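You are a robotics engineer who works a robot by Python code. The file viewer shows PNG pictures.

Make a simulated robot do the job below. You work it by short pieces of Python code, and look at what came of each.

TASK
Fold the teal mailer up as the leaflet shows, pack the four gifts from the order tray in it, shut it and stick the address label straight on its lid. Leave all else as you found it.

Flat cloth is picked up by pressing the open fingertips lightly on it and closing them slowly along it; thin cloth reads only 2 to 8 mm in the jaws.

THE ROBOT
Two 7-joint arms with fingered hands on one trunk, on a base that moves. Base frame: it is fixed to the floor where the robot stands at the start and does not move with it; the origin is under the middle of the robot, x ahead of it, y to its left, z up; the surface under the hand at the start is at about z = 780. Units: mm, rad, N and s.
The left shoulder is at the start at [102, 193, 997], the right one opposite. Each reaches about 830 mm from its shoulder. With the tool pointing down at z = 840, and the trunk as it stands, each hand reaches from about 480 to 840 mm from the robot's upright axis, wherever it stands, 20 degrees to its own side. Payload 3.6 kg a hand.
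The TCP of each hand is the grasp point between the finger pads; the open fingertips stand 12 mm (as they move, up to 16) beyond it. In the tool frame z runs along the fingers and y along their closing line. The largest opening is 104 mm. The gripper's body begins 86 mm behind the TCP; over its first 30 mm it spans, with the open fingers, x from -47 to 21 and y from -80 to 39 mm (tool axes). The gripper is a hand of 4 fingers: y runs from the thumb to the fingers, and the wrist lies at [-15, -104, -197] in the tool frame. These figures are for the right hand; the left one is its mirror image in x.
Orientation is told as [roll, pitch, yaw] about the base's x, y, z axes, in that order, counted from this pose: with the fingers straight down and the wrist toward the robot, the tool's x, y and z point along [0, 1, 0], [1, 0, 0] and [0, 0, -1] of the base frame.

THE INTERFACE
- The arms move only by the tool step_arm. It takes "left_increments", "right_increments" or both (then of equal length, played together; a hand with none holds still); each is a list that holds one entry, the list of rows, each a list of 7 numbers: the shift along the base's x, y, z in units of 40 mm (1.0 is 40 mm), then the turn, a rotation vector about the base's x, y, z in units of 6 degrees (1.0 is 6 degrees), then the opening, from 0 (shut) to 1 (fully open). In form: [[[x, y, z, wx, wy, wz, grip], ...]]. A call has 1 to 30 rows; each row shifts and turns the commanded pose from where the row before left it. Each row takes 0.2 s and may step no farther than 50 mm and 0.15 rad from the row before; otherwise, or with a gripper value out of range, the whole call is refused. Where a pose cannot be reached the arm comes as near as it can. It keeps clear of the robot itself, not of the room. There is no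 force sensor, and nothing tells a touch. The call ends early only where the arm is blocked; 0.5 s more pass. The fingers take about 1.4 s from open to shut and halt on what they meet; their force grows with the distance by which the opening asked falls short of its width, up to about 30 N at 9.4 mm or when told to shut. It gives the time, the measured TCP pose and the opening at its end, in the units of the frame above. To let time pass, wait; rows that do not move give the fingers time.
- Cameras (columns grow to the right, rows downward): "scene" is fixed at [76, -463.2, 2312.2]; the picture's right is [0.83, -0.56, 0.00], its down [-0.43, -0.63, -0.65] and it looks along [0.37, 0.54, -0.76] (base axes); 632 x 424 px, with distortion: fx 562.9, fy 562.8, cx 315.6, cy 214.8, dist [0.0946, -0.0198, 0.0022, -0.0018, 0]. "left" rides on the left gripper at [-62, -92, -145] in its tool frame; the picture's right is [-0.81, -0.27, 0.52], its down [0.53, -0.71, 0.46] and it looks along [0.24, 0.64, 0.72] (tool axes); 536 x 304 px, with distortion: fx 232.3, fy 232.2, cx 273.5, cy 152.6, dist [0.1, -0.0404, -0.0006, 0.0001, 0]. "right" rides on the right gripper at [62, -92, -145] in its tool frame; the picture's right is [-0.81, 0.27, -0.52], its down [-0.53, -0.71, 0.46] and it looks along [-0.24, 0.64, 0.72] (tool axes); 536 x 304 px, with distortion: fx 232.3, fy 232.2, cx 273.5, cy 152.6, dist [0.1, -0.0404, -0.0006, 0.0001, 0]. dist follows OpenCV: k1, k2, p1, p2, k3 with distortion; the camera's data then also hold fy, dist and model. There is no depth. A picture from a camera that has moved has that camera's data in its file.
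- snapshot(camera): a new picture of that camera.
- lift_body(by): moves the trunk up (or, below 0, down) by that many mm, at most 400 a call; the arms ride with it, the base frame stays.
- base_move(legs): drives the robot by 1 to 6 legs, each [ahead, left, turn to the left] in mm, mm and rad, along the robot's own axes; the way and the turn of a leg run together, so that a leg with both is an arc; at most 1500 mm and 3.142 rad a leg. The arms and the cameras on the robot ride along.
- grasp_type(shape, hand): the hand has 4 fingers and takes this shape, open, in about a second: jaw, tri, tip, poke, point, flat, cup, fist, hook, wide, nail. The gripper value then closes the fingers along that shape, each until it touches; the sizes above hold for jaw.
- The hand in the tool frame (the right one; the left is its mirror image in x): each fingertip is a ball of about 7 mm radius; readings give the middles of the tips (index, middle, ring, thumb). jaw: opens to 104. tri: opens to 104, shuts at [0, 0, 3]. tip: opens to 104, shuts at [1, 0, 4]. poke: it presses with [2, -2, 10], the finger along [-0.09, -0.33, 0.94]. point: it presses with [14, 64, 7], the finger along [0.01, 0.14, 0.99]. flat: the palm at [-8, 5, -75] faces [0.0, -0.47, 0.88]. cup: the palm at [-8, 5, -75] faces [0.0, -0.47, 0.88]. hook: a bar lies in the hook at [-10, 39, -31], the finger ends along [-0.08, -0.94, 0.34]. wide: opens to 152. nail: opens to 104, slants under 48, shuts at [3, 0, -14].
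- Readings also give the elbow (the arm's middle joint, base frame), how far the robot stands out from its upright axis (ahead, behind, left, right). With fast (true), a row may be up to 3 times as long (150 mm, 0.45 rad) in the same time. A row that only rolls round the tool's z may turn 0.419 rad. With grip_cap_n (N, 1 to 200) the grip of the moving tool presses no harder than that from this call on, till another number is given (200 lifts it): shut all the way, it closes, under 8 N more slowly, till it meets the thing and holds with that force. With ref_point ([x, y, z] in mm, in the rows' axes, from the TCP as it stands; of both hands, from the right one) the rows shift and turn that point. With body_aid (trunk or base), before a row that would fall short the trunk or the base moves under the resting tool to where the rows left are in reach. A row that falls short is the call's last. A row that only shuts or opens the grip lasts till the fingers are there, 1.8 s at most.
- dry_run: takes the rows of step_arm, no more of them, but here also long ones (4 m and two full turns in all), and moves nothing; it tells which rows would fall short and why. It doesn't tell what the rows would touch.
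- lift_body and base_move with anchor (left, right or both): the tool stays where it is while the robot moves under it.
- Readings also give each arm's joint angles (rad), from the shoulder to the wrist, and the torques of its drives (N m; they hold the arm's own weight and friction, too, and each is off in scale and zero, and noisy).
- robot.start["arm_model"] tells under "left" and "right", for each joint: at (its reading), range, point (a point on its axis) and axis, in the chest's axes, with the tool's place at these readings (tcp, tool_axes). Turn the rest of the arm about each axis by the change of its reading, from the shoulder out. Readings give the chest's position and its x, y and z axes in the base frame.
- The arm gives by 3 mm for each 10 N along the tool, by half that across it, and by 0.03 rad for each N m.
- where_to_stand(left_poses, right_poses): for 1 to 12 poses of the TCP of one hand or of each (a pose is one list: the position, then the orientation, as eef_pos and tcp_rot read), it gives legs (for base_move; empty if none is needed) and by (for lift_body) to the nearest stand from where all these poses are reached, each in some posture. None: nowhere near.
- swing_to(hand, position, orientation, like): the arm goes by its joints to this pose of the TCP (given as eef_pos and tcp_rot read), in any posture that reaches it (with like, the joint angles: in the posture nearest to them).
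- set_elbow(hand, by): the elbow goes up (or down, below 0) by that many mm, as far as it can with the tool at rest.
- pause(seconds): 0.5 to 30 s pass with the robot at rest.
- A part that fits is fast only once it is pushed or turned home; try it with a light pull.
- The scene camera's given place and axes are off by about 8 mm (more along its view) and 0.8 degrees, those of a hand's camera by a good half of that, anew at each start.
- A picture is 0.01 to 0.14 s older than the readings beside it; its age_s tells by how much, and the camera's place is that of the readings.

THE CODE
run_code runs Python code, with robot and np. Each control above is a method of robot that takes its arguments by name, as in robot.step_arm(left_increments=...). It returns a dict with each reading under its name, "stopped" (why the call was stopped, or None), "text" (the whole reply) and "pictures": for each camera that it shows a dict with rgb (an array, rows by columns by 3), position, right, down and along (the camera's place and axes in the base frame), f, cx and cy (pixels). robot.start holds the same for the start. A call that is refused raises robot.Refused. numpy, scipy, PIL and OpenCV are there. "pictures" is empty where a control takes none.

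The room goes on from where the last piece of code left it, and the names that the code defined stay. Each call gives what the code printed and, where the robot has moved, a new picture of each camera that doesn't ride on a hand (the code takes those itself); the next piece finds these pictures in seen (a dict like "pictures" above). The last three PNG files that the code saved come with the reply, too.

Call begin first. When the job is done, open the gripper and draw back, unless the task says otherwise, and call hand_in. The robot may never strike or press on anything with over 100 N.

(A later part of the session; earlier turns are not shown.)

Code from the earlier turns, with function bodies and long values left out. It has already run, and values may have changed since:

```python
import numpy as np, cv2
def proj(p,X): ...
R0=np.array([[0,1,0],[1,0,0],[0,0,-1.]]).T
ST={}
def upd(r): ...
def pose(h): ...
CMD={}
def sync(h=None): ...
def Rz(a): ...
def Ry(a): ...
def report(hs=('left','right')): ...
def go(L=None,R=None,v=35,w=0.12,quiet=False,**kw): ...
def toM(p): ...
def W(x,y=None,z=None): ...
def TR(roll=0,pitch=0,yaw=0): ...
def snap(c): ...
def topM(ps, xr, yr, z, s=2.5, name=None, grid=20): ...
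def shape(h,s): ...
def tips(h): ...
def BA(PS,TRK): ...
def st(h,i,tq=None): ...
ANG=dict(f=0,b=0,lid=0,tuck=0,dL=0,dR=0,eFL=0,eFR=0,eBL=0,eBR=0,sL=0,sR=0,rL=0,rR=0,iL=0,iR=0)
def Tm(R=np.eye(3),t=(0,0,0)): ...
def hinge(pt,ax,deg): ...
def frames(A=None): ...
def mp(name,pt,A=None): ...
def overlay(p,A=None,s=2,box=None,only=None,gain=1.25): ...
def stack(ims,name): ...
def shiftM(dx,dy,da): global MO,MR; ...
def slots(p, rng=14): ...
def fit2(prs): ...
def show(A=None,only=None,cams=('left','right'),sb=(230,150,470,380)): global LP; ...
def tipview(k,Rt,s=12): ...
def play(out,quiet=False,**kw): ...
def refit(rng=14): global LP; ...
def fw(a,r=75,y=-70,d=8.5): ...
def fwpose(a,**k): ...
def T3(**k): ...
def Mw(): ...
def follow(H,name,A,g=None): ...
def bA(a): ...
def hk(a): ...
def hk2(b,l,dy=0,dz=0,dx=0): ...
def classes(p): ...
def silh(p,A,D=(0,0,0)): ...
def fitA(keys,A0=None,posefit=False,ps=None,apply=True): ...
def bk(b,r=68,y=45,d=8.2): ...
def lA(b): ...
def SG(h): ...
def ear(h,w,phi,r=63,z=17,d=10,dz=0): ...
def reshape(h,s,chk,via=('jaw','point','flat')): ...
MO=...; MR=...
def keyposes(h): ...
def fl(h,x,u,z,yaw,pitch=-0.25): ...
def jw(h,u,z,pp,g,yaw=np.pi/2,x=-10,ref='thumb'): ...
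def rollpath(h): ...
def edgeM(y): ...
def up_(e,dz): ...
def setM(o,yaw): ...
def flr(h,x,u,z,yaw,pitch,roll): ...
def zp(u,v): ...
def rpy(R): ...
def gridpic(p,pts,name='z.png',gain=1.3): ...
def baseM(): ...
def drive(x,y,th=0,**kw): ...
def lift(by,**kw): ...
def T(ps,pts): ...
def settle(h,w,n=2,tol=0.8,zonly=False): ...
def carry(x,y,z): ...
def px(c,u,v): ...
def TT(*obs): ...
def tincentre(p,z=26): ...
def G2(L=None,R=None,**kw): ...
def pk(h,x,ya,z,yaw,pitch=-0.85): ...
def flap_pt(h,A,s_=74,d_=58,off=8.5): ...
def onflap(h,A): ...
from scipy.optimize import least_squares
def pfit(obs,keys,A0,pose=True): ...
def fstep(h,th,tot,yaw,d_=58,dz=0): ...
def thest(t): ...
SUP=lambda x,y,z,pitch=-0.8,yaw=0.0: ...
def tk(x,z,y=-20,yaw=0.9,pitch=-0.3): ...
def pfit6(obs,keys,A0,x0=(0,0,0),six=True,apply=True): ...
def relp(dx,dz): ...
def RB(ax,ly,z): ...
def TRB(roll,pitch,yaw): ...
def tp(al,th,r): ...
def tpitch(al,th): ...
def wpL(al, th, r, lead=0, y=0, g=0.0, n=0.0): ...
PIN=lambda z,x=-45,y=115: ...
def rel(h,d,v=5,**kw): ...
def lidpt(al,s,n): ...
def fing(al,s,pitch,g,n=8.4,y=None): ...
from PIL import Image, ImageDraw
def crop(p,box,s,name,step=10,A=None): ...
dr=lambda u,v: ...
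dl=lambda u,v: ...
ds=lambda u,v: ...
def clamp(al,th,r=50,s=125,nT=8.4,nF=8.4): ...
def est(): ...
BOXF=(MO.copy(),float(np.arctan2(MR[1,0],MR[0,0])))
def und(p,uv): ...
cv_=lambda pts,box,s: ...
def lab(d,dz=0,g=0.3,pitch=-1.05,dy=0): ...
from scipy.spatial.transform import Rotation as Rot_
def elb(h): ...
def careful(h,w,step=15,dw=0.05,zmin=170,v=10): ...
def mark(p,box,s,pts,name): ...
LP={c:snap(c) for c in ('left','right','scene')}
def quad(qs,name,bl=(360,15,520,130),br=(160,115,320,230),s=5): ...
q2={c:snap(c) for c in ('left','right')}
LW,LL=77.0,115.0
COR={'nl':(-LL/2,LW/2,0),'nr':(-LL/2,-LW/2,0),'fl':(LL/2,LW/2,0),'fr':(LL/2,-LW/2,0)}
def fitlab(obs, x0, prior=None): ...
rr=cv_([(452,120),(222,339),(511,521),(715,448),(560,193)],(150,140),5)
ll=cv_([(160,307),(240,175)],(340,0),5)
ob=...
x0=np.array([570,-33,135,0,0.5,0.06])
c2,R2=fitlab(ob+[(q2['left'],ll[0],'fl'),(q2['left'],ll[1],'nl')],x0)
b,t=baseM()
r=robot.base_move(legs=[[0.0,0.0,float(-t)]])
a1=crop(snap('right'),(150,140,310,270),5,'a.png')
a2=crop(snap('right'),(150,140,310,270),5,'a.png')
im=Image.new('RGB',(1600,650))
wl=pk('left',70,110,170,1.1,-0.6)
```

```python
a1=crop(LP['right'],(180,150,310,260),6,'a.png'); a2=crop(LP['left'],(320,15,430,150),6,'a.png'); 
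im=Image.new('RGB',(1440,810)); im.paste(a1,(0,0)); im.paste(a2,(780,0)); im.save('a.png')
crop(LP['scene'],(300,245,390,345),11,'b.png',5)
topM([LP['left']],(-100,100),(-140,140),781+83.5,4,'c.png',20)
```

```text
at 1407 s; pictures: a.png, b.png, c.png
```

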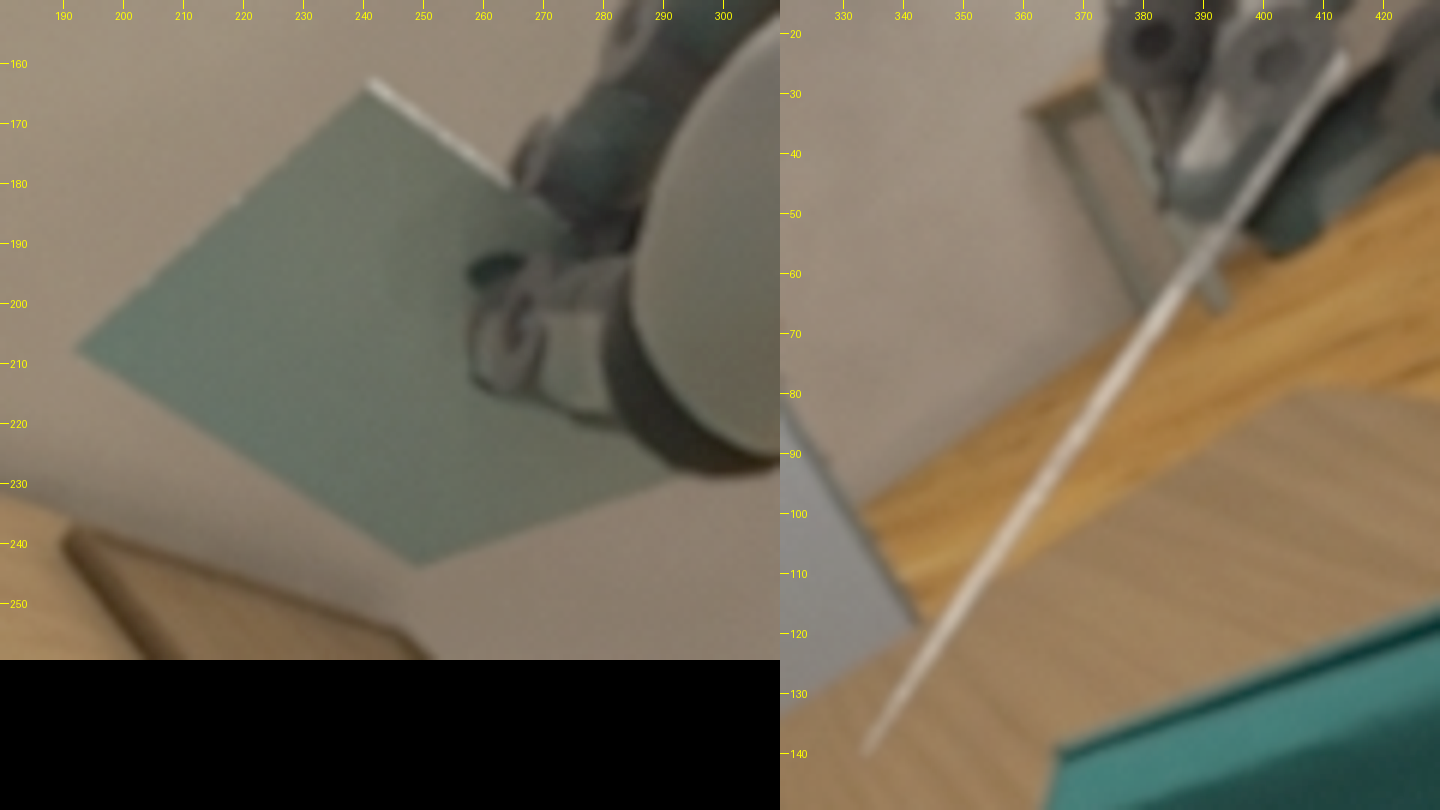

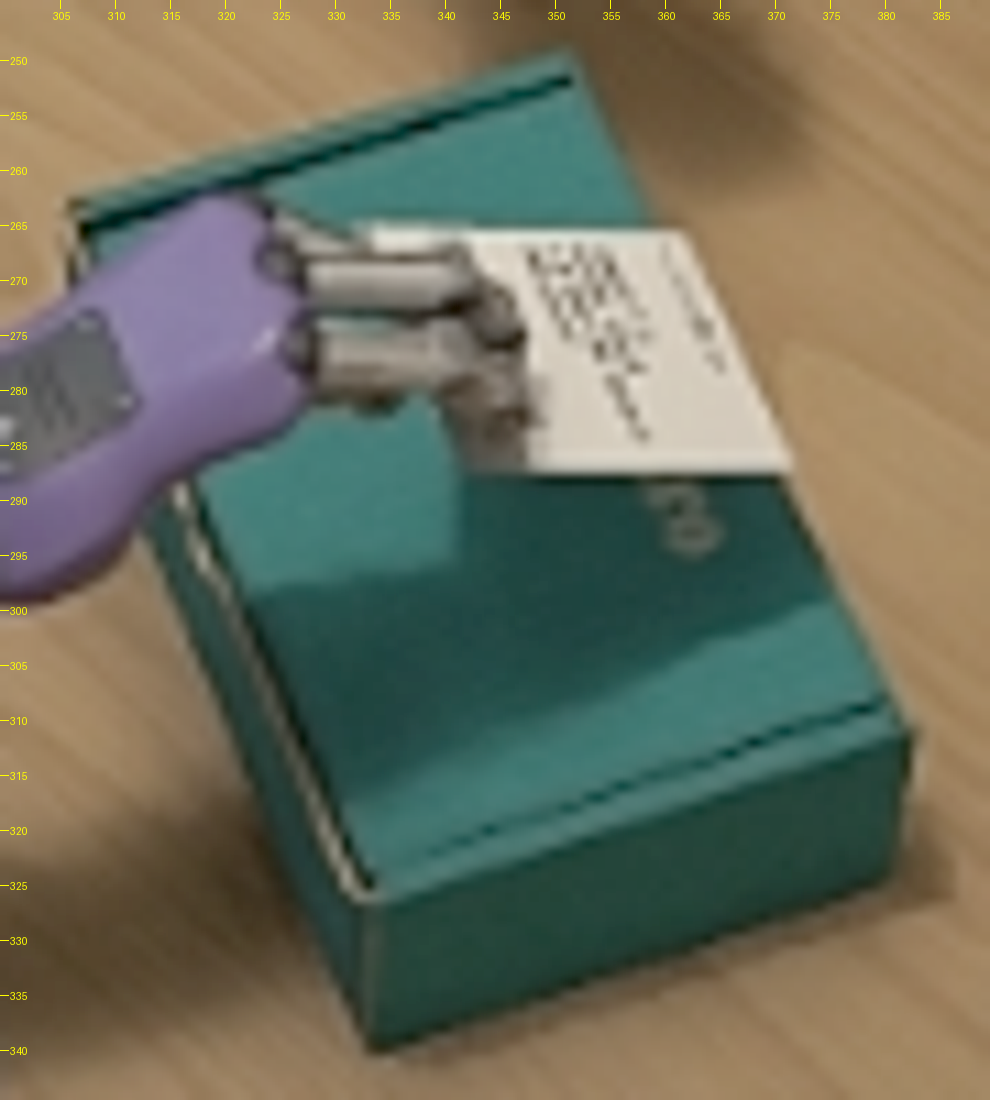

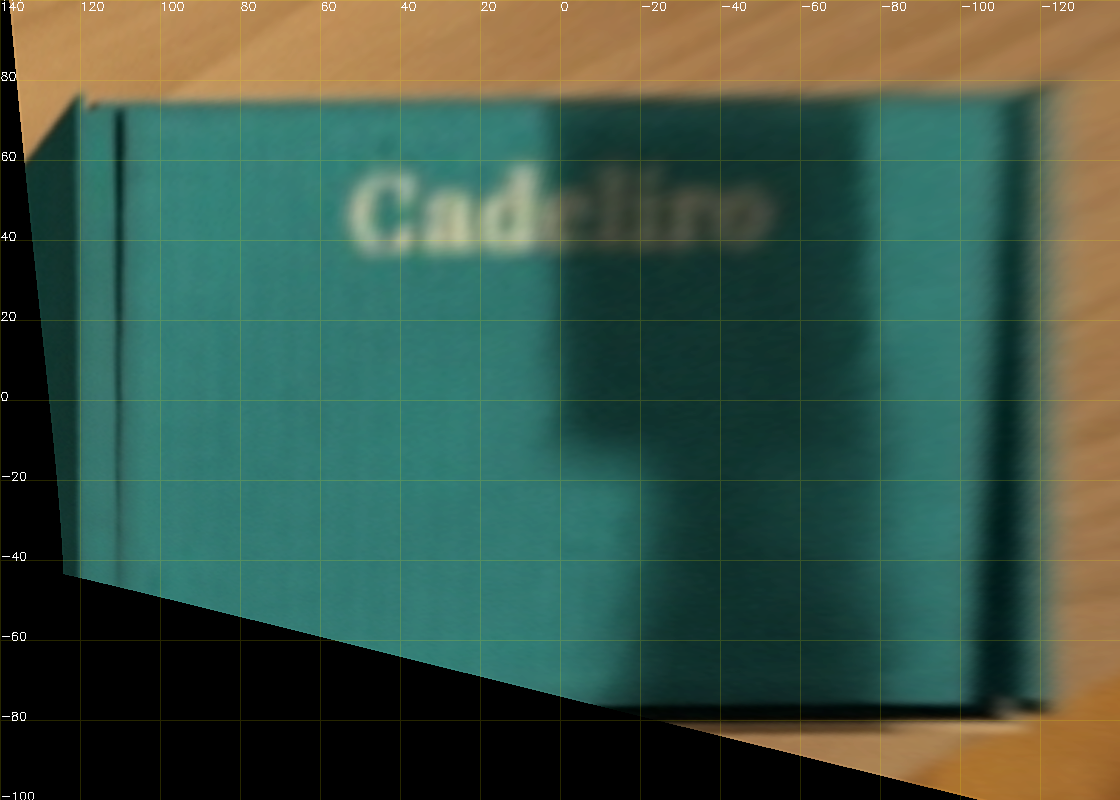

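```python
rr=cv_([(369,81),(72,350),(418,570),(670,478),(500,181)],(180,150),6); ll=cv_([(563,55),(84,756)],(320,15),6); ss=cv_([(684,229),(797,475),(468,473),(380,227)],(300,245),11)
obR=[(LP['right'],rr[0],'nl'),(LP['right'],rr[1],'fl'),(LP['right'],rr[2],'fr'),(LP['right'],rr[3],('fr','nr')),(LP['right'],rr[4],('nl','nr'))]
obL=[(LP['left'],ll[0],'nl'),(LP['left'],ll[1],'fl')]
obS=[(LP['scene'],ss[0],'fl'),(LP['scene'],ss[1],'fr'),(LP['scene'],ss[2],'nr'),(LP['scene'],ss[3],('nl','fl'))]
x0=np.array([10,-35,180,0,0.5,0.0])
fitlab(obR,x0); fitlab(obL+obS,x0); cL,RL=fitlab(obR+obL+obS,x0)
print([(RL.T@(t-cL)).round(1).tolist() for t in tips('right')])
p,R=pose('right'); print(toM(p),np.degrees(Rot_.from_matrix(MR.T@R@R0.T).as_euler('ZYX')))
```

```text
centre [ 11.7 -34.1 179.4] yaw,pitch,roll [ 2.4 30.5  4.9] res [-0.2  0.2  0.1  0.  -0.1 -0.1 -0.1  0.3]
{'nl': [-37.8, 2.2, 211.4], 'nr': [-37.9, -74.6, 205.7], 'fl': [61.2, 6.4, 153.0], 'fr': [61.1, -70.4, 147.4]}
centre [  8.3 -34.3 180.1] yaw,pitch,roll [ 4.2 30.1  5. ] res [-0.3  0.2  0.1 -0.3 -0.7  0.2 -0.1 -0.7 -0.4  0.3 -0.3]
{'nl': [-42.4, 0.4, 211.9], 'nr': [-40.1, -76.4, 206.1], 'fl': [56.8, 7.7, 154.2], 'fr': [59.1, -69.1, 148.4]}
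centre [  7.7 -33.4 180. ] yaw,pitch,roll [ 2.8 30.   4.5] res [ 0.5 -0.  -0.5 -0.4  0.3 -0.5 -0.7  1.   0.   1.4  0.2 -0.  -0.7  0.4 -0.4 -0.6 -1.2 -0.2  0.1]
{'nl': [-42.4, 2.6, 211.3], 'nr': [-41.6, -74.2, 206.1], 'fl': [57.0, 7.5, 153.8], 'fr': [57.8, -69.3, 148.6]}
[[-36.4, 6.0, 4.7], [-36.9, -10.8, 9.0], [-41.9, -27.0, 5.8], [-38.0, -0.0, -4.3]]
[-26.22 -35.36 202.2 ] [  0.29 -60.1   -0.23]
at 1407 s; pictures: none, as the robot has not moved
```

```python
def inhand(c,Rl):
    p,R=pose('right'); return R.T@(W(*c)-p), R.T@MR@Rl
cH,RH=inhand(cL,RL)
def place(xf,y,zf,tilt=30.0,g=0.0):
    Rl=Ry(np.radians(tilt)); c=np.array([xf,y,zf])-Rl@np.array([LL/2,0,0])
    R=MR@Rl@RH.T; return (W(*c)-R@cH,R,g)
w_=place(57,-20,93); print(toM(w_[0]),rpy(w_[1]))
careful('right',w_,step=20,zmin=150,v=8); print(settle('right',w_))
G2(L=[pk('left',75,60,150,1.1,-0.6)],v=15)
LP={c:snap(c) for c in ('left','right','scene')}
def labpts():
    p,R=pose('right'); return [tuple(toM(p+R@(cH+RH@np.array(v)))) for v in COR.values()]
print(np.round(labpts(),1))
a1=mark(LP['right'],(150,150,310,290),5,labpts(),'a.png'); a2=mark(LP['left'],(340,110,530,290),5,labpts(),'a.png')
im=Image.new('RGB',(1750,900)); im.paste(a1,(0,0)); im.paste(a2,(800,0)); im.save('a.png')
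mark(LP['scene'],(300,245,390,345),11,labpts(),'b.png')
```

```text
[-26.77 -20.14 144.  ] [-0.1392576001312337, -1.0472456389788425, -0.13794543052313404]
right pos [-27.3 -21.1 144.2] err [-0.5 -0.9  0.2] rot 0.006 w 0.0
elbow [-293. -315.  193.]
[-26.47 -19.84 144.8 ]
DRY(2 rows): every row is in reach
left pos [ 75.3  63.4 152.6] err [-1.2  0.9 -0.3] rot 0.002 w 0.0
[[-42.5  18.8 151.5]
 [-42.2 -58.2 151.2]
 [ 57.3  19.4  94.3]
 [ 57.6 -57.5  94. ]]
at 1414 s; pictures: scene, a.png, b.png
```

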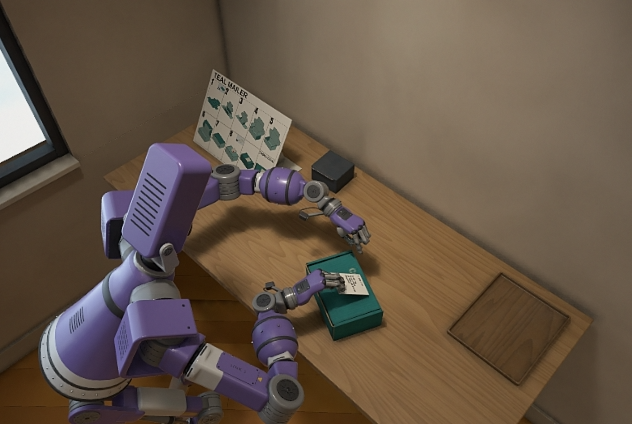

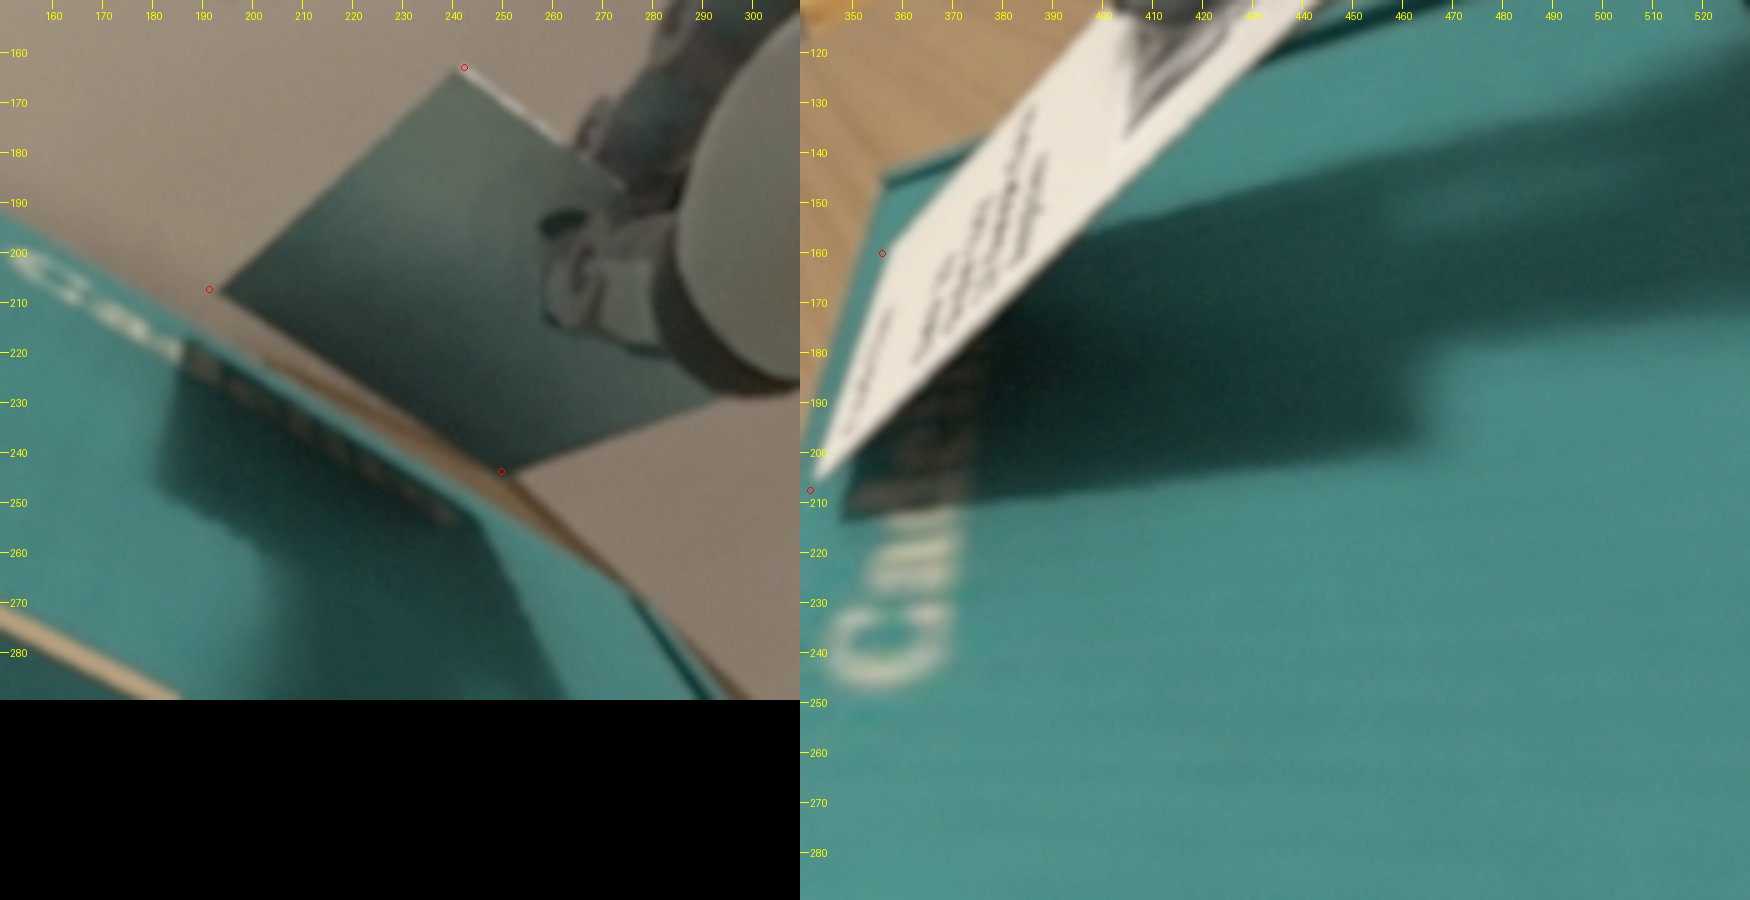

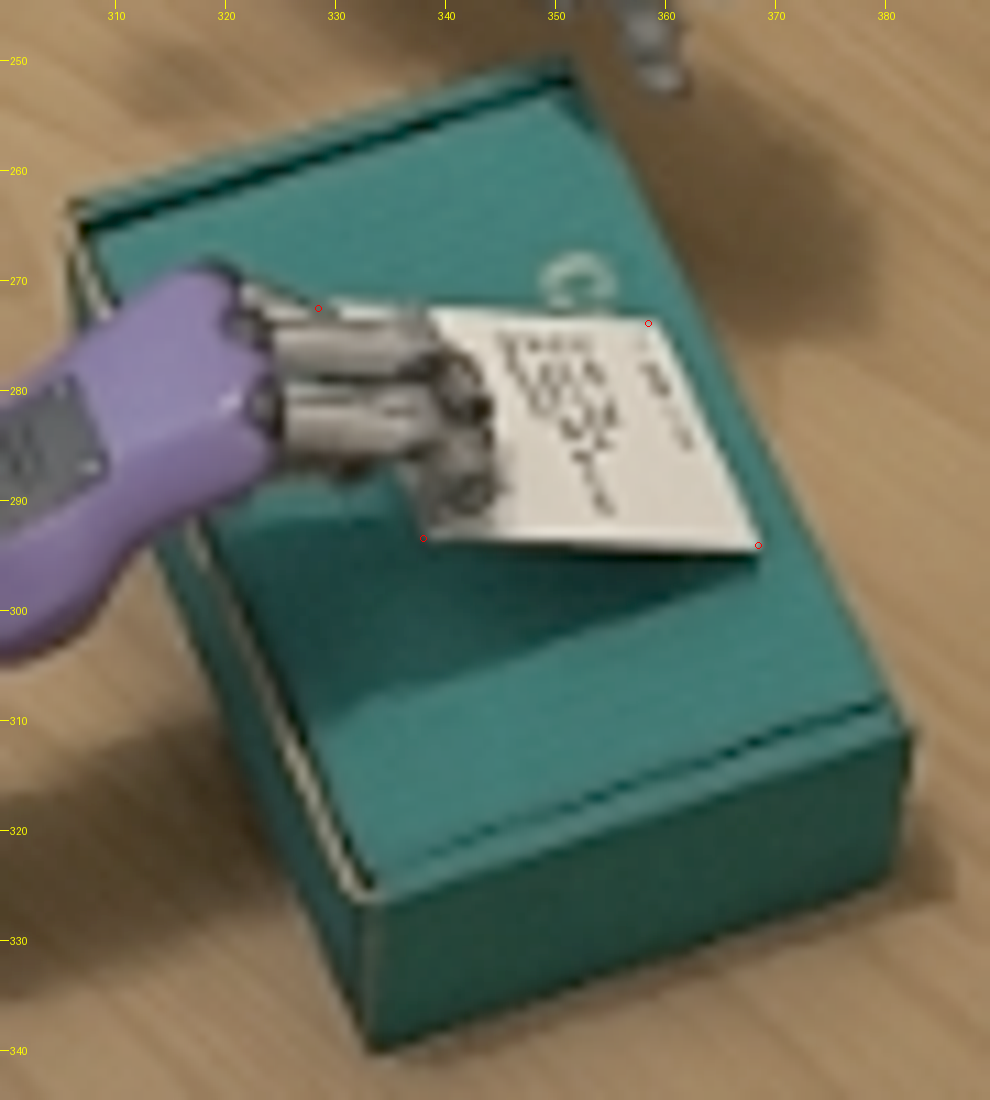

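```python
rel('right',(0,0,-5),v=2); rel('right',(0,0,-5),v=1.5)
rel('right',(-1.5,0,-3),v=1.5)
print(np.round(labpts(),1))
LP={c:snap(c) for c in ('left','right','scene')}
i1=topM([LP['left']],(-100,100),(-130,130),781+84.5,3.5,None,20); i2=topM([LP['scene']],(-100,100),(-130,130),781+84.5,3.5,None,20)
Image.fromarray(np.hstack([i1,i2])).save('b.png')
a1=mark(LP['right'],(150,150,310,290),5,labpts(),'a.png'); a2=mark(LP['left'],(340,110,530,290),5,labpts(),'a.png')
im=Image.new('RGB',(1750,900)); im.paste(a1,(0,0)); im.paste(a2,(800,0)); im.save('a.png')
```

```text
[[-42.2  18.9 138. ]
 [-42.1 -58.1 137.9]
 [ 57.6  19.2  80.9]
 [ 57.7 -57.8  80.7]]
at 1416 s; pictures: scene, b.png, a.png
```

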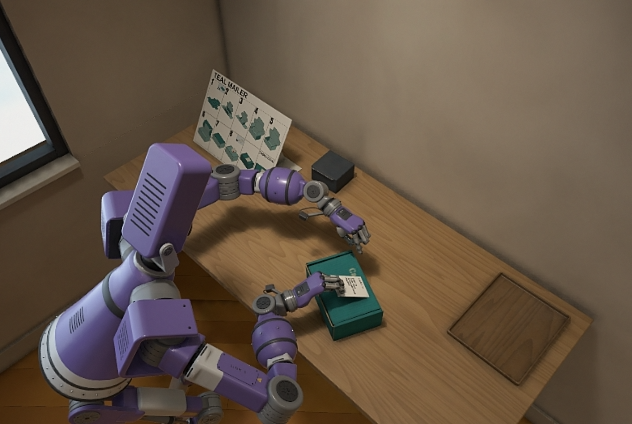

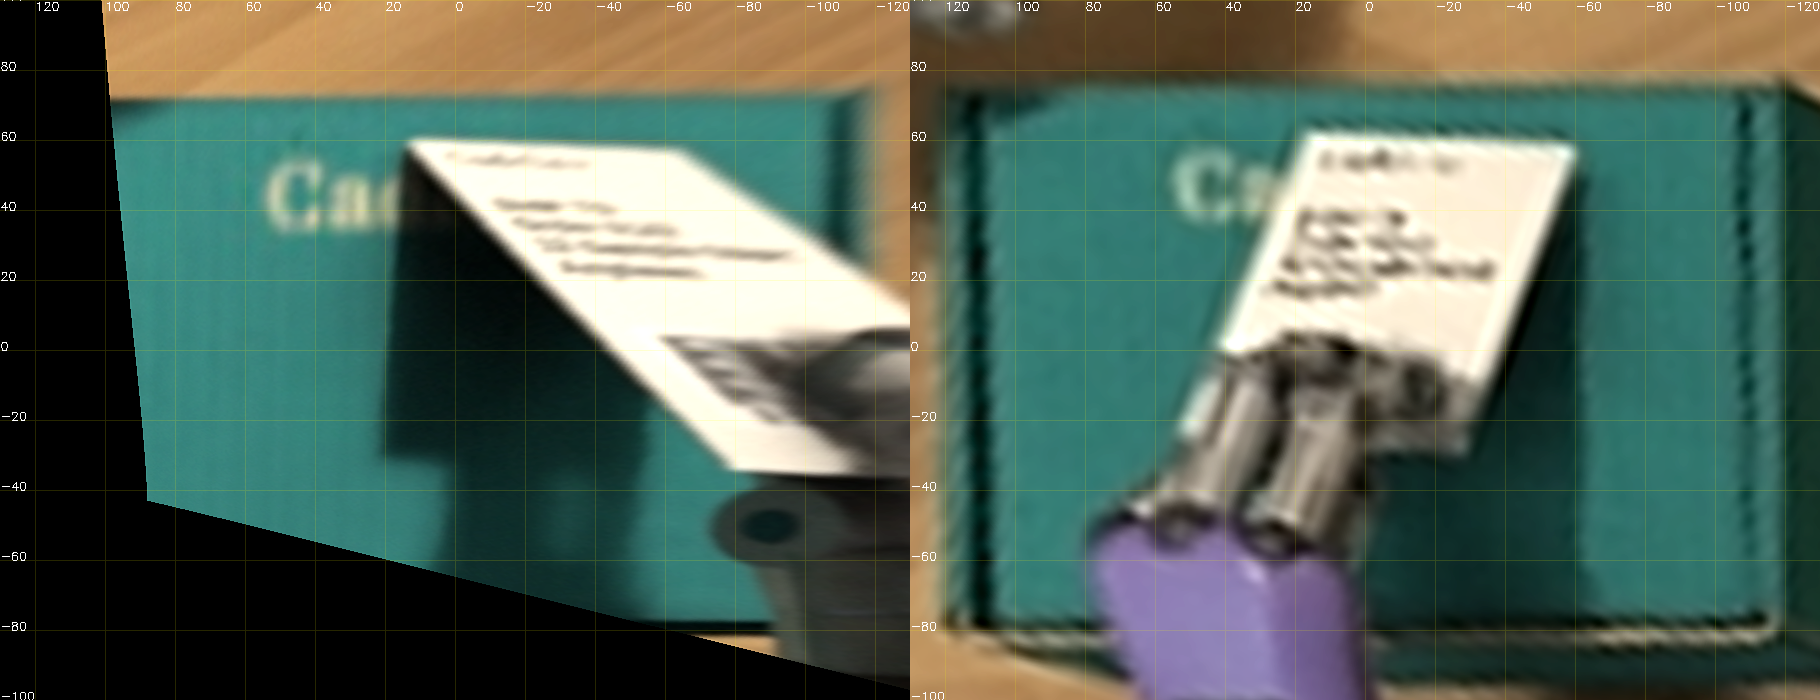

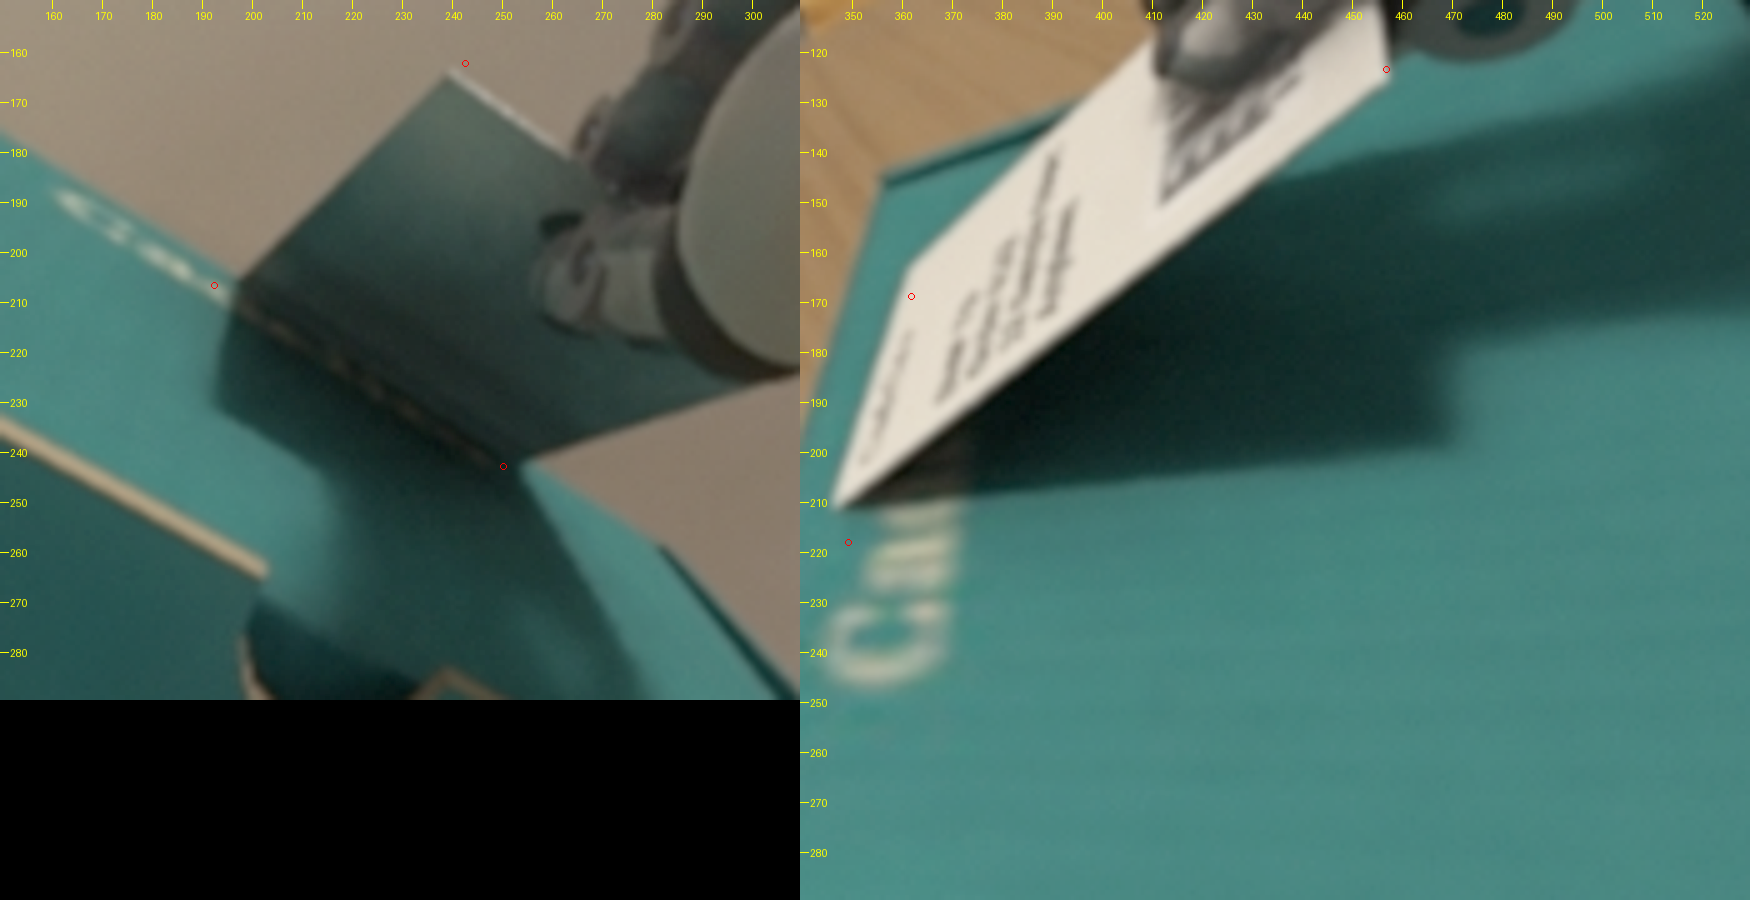

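```python
def turn(pt,deg,d=(0,0,0),v=1.5):
    p,R,g=CMD['right']; c=W(*pt); Q=Rz(np.radians(deg))
    go(R=[(c+Q@(p-c)+MR@np.array(d,float),Q@R,g)],v=v,w=0.012,quiet=True)
    if ST['stopped']: raise RuntimeError(ST['stopped'])
def view():
    global LP
    LP={c:snap(c) for c in ('left','right','scene')}
    i1=topM([LP['left']],(-100,100),(-130,130),781+84.5,3.5,None,20); i2=topM([LP['scene']],(-100,100),(-130,130),781+84.5,3.5,None,20)
    Image.fromarray(np.hstack([i1,i2])).save('b.png')
    a1=crop(LP['right'],(150,150,310,290),5,'a.png'); a2=crop(LP['left'],(340,80,536,260),5,'a.png')
    im=Image.new('RGB',(1780,900)); im.paste(a1,(0,0)); im.paste(a2,(800,0)); im.save('a.png')
    print(tips('right').round(1),elb('right').round(0))
turn((58,-22,85),2.7,(-2.5,1.5,0))
turn((58,-22,85),0,(-5.5,0,-10))
view()
```

```text
[[-31.7 -16.2 123.8]
 [-29.3 -33.  127.8]
 [-34.4 -48.7 129.9]
 [-37.3 -22.4 116.8]] [-301. -322.  188.]
at 1419 s; pictures: scene, b.png, a.png
```

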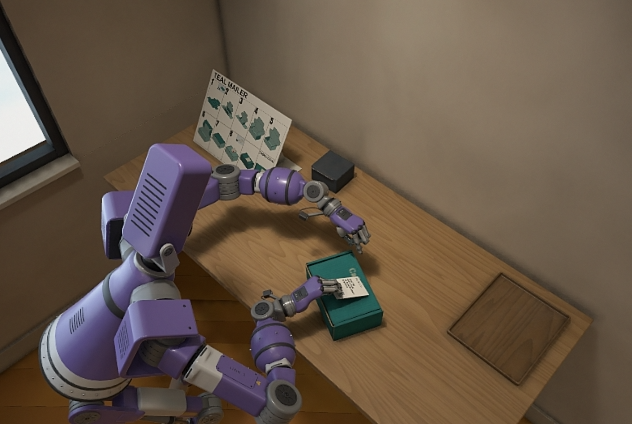

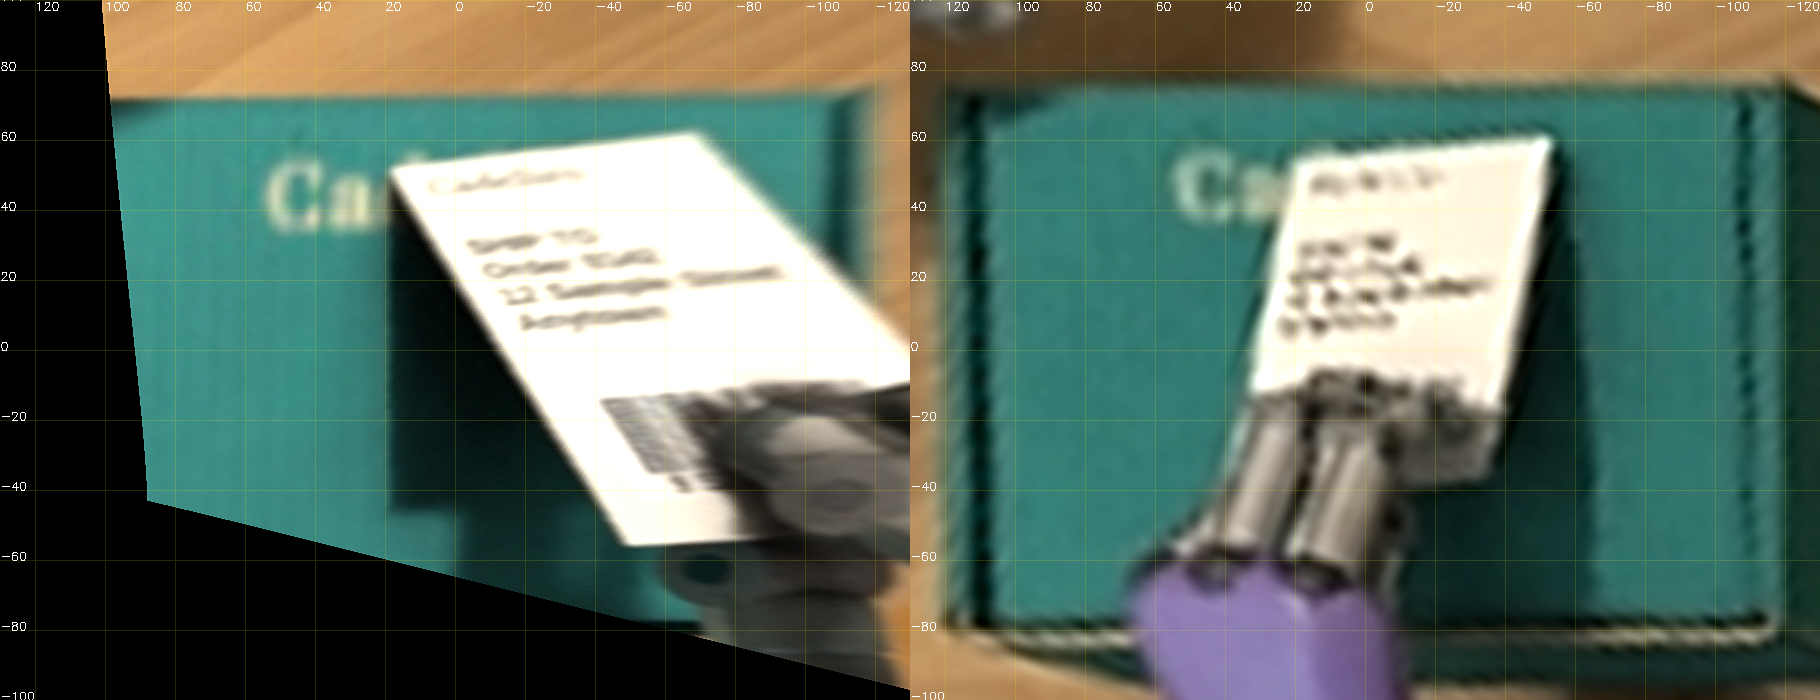

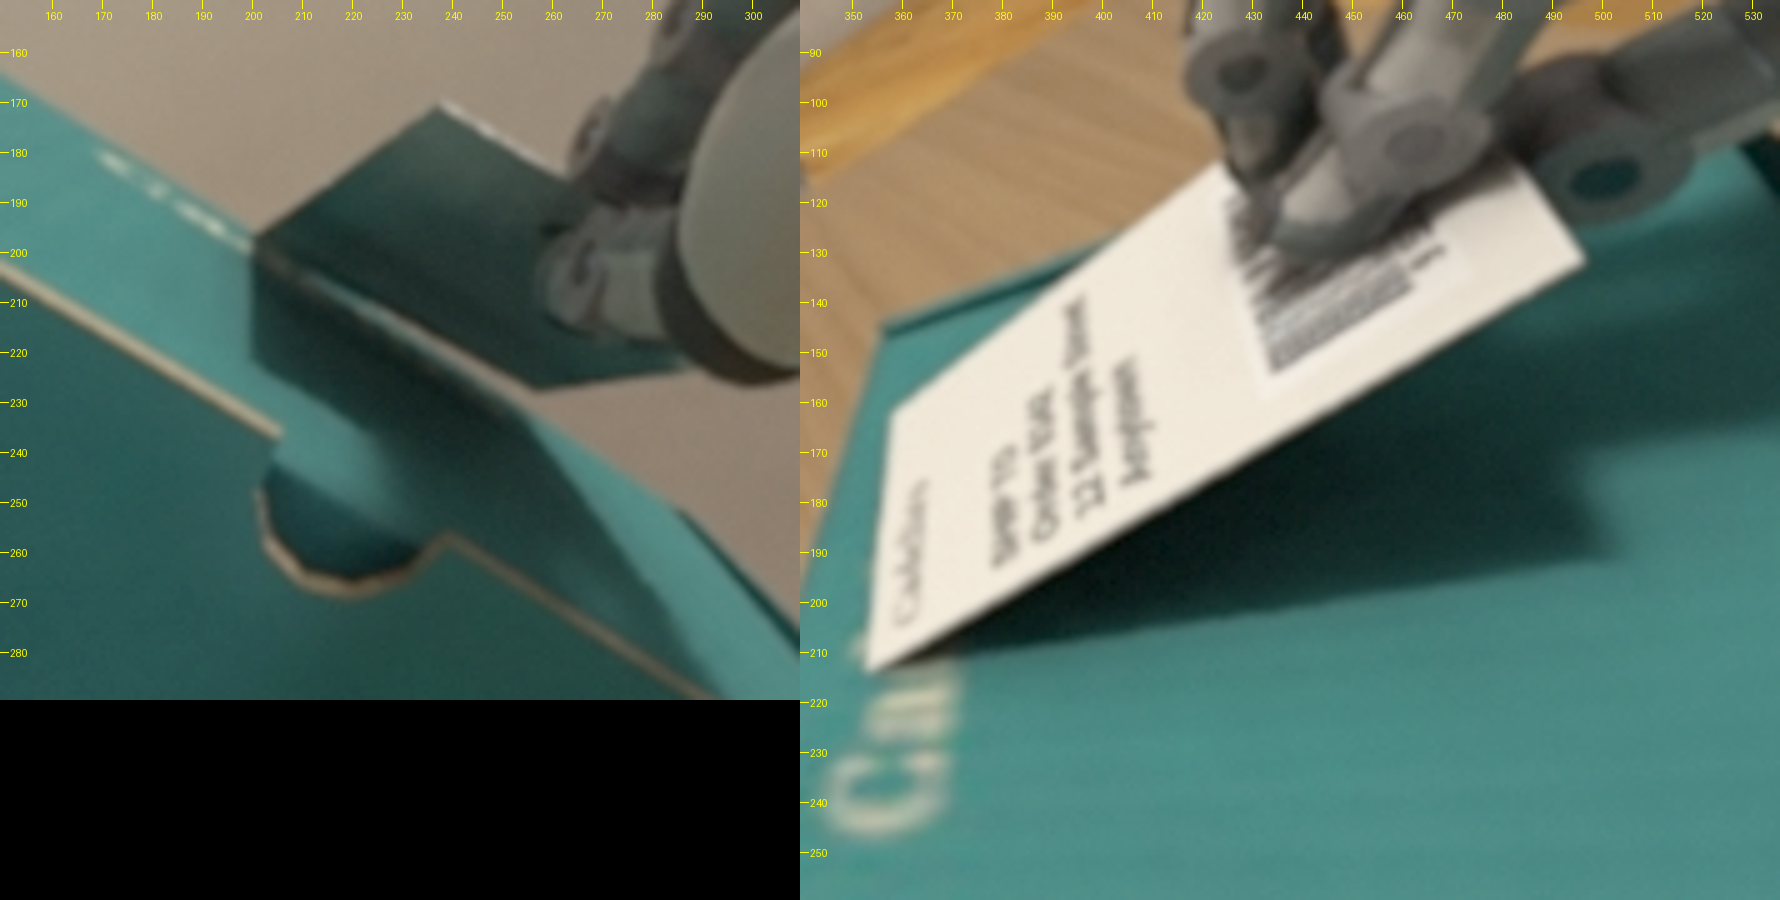

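```python
rr=cv_([(438,102),(252,240),(538,392),(685,372),(565,180)],(150,150),5); ll=cv_([(64,675),(90,412),(788,262),(725,175),(420,162)],(340,80),5)
obR=[(LP['right'],rr[0],'nl'),(LP['right'],rr[1],'fl'),(LP['right'],rr[2],'fr'),(LP['right'],rr[3],('fr','nr')),(LP['right'],rr[4],('nl','nr'))]
obL=[(LP['left'],ll[0],'fl'),(LP['left'],ll[1],'fr'),(LP['left'],ll[2],'nl'),(LP['left'],ll[3],('nl','nr')),(LP['left'],ll[4],('fr','nr'))]
x0=np.array([0,-20,110,0,0.4,0.0])
fitlab(obR,x0); fitlab(obL,x0); cL,RL=fitlab(obR+obL,x0)
print([(RL.T@(t-cL)).round(1).tolist() for t in tips('right')])
p,R=pose('right'); print(toM(p),np.degrees(Rot_.from_matrix(MR.T@R@R0.T).as_euler('ZYX')))
```

```text
centre [  3.8 -22.3 106.2] yaw,pitch,roll [ 1.8 20.1 -4.3] res [-0.   0.1 -0.  -0.1  0.   0.1  0.1  0.1]
{'nl': [-52.4, 14.3, 123.2], 'nr': [-48.0, -62.4, 128.6], 'fl': [55.5, 17.7, 83.8], 'fr': [59.9, -58.9, 89.2]}
centre [  1.1 -21.5 106.7] yaw,pitch,roll [ 2.  19.6 -5. ] res [ 0.  -0.2 -0.   0.3 -0.1  0.2 -0.2  0.2]
{'nl': [-55.5, 14.9, 122.8], 'nr': [-50.5, -61.7, 129.2], 'fl': [52.7, 18.7, 84.2], 'fr': [57.7, -57.9, 90.5]}
centre [  1.  -21.8 106.4] yaw,pitch,roll [ 2.  19.7 -4.8] res [-0.1  0.3 -0.4 -0.3  0.4 -0.3  0.1  0.1  0.2 -0.3  0.4  0.4 -0.3  0.  -0.2 -0.1]
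{'nl': [-55.5, 14.6, 122.8], 'nr': [-50.6, -62.0, 128.9], 'fl': [52.7, 18.3, 84.0], 'fr': [57.5, -58.3, 90.1]}
[[-36.5, 6.3, 5.9], [-36.1, -10.9, 8.9], [-42.1, -26.4, 7.6], [-39.6, 1.0, -3.1]]
[-36.2  -22.54 123.8 ] [  8.71 -60.33  -7.73]
at 1419 s; pictures: none, as the robot has not moved
```

```python
cH,RH=inhand(cL,RL)
w_=place(56.5,-20,84.5,19.7); e=CMD['right'][0]-pose('right')[0]
print(toM(w_[0]),np.degrees(Rot_.from_matrix(MR.T@w_[1]@R0.T).as_euler('ZYX')),e)
go(R=[(w_[0]+e,w_[1],0.0)],v=1.5,w=0.015,quiet=True)
turn((58,-22,85),0,(-2.0,0,-7))
view()
```

```text
[-34.89 -19.76 121.26] [ -2.89 -60.52   1.47] [ 1.96  0.33 -2.41]
[[-33.  -13.5 112.6]
 [-31.6 -30.6 115.3]
 [-35.2 -47.1 117.2]
 [-38.9 -18.9 105.1]] [-303. -311.  173.]
at 1423 s; pictures: scene, b.png, a.png
```

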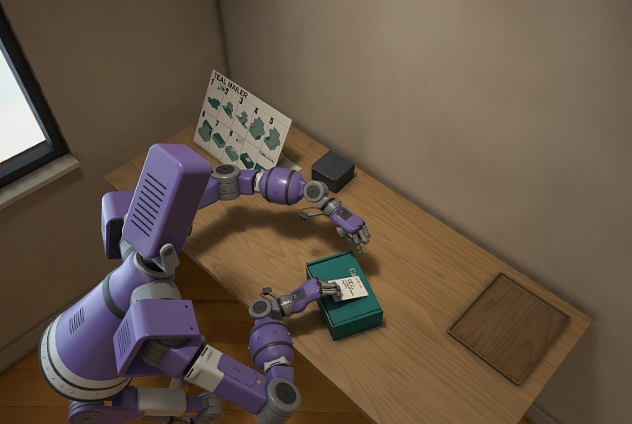

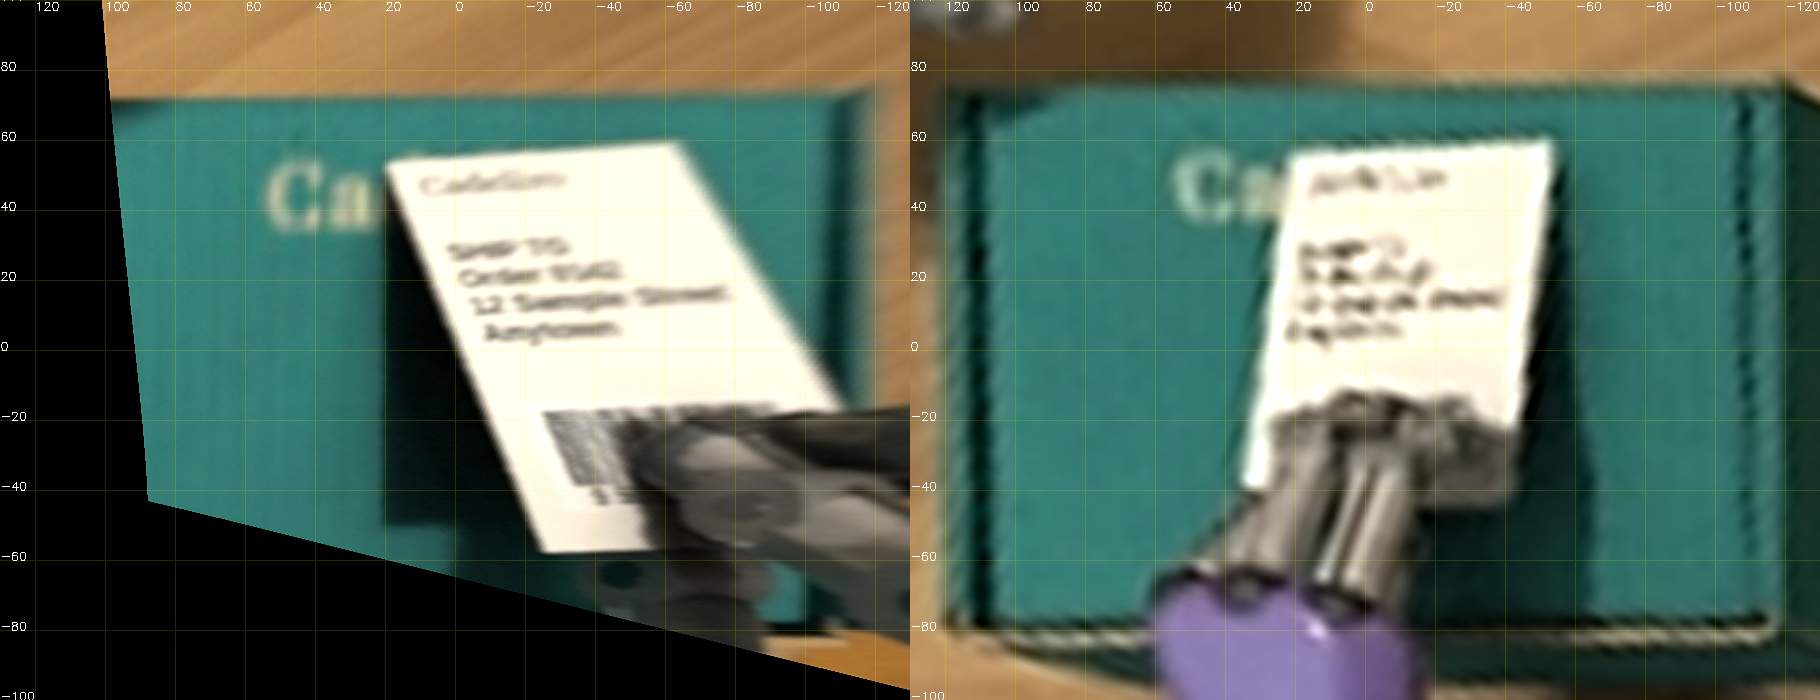

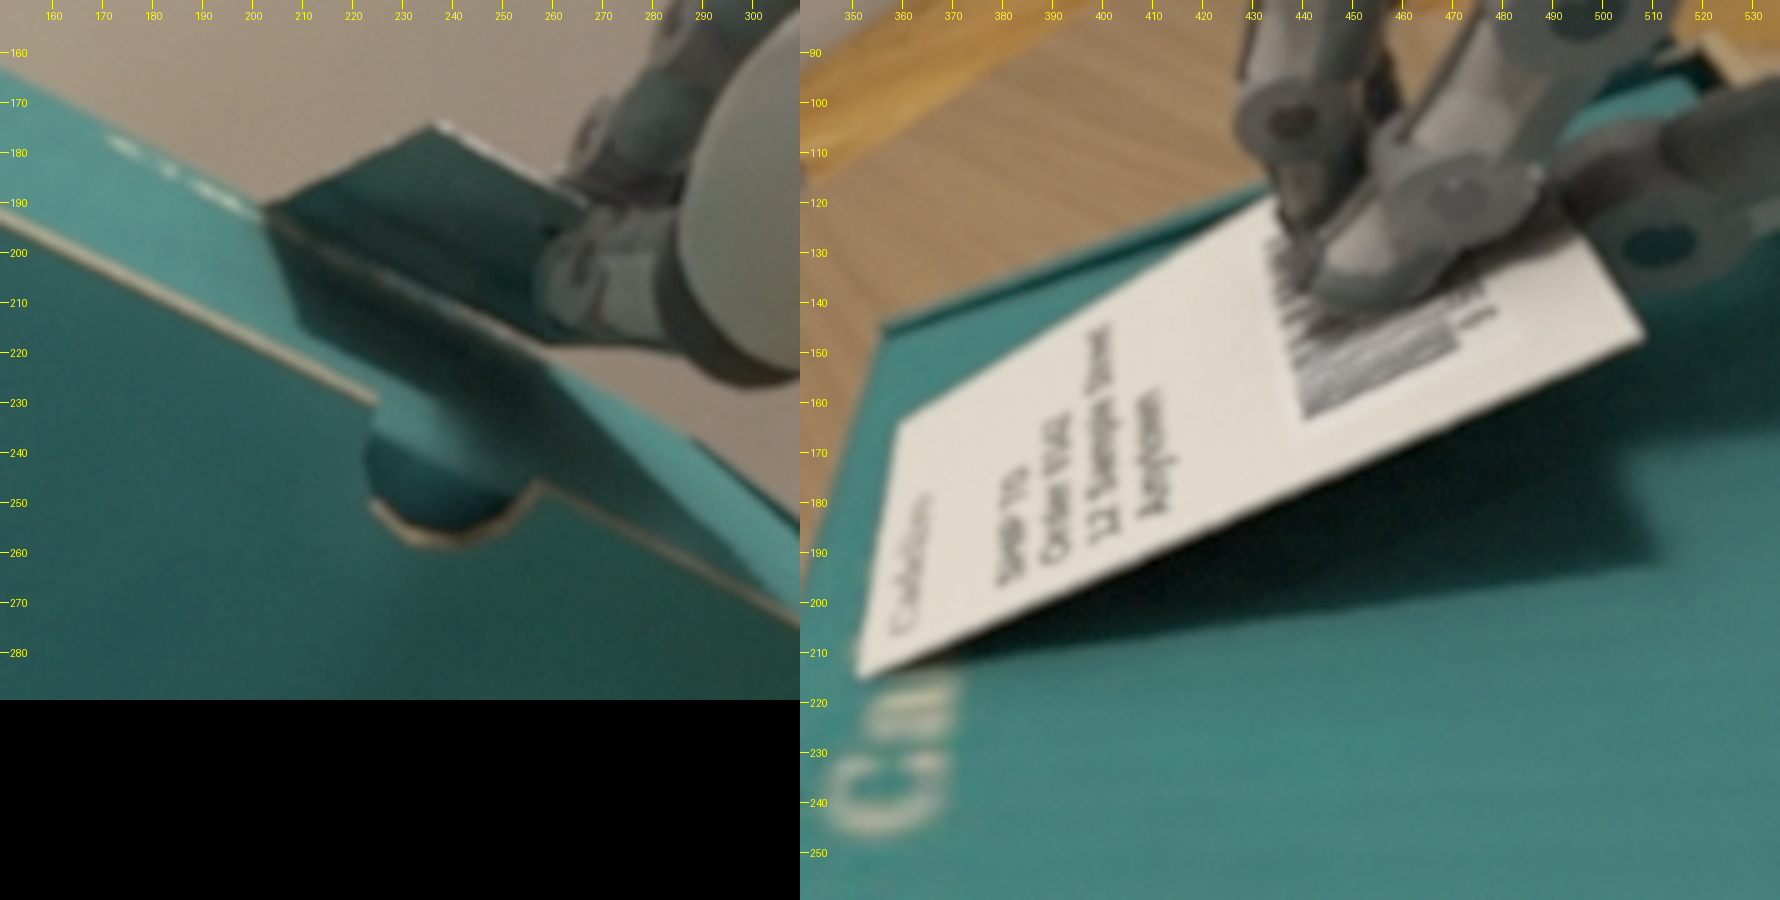

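```python
def fit2(r5,l5,x0=(0,-20,100,0,0.25,0.0)):
    rr=cv_(r5,(150,150),5); ll=cv_(l5,(340,80),5)
    obR=[(LP['right'],uv,k) for uv,k in zip(rr,['nl','fl','fr',('fr','nr'),('nl','nr')])]
    obL=[(LP['left'],uv,k) for uv,k in zip(ll,['fl','fr','nl',('nl','nr'),('fr','nr')])]
    fitlab(obL,np.array(x0)); c,Rl=fitlab(obR+obL,np.array(x0))
    print([(Rl.T@(t-c)).round(1).tolist() for t in tips('right')]); return c,Rl
cL,RL=fit2([(433,124),(259,206),(547,346),(680,354),(560,180)],[(57,680),(98,424),(847,337),(775,228),(470,197)])
p,R=pose('right'); print(toM(p),np.degrees(Rot_.from_matrix(MR.T@R@R0.T).as_euler('ZYX')))
```

```text
centre [  0.  -20.6 100.1] yaw,pitch,roll [ 1.7 14.4 -2.9] res [ 0.1 -0.  -0.1  0.  -0.1  0.  -0.1 -0. ]
{'nl': [-57.3, 16.2, 112.4], 'nr': [-54.1, -60.6, 116.3], 'fl': [54.1, 19.4, 83.9], 'fr': [57.3, -57.4, 87.7]}
centre [ -0.2 -19.  100.7] yaw,pitch,roll [ 1.4 14.7 -2.5] res [ 1.  -0.7  0.1  0.2  1.   0.3  1.2 -1.1 -0.5  0.6  0.1  0.5 -0.1  0.2 -0.3 -0.4]
{'nl': [-57.2, 18.1, 113.6], 'nr': [-54.5, -58.8, 116.9], 'fl': [54.0, 20.8, 84.4], 'fr': [56.7, -56.1, 87.8]}
[[-34.6, 6.1, 3.5], [-34.3, -11.2, 5.6], [-38.7, -27.5, 5.7], [-38.5, 1.3, -5.5]]
[-37.89 -19.56 112.1 ] [ -2.29 -60.79   1.03]
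at 1423 s; pictures: none, as the robot has not moved
```

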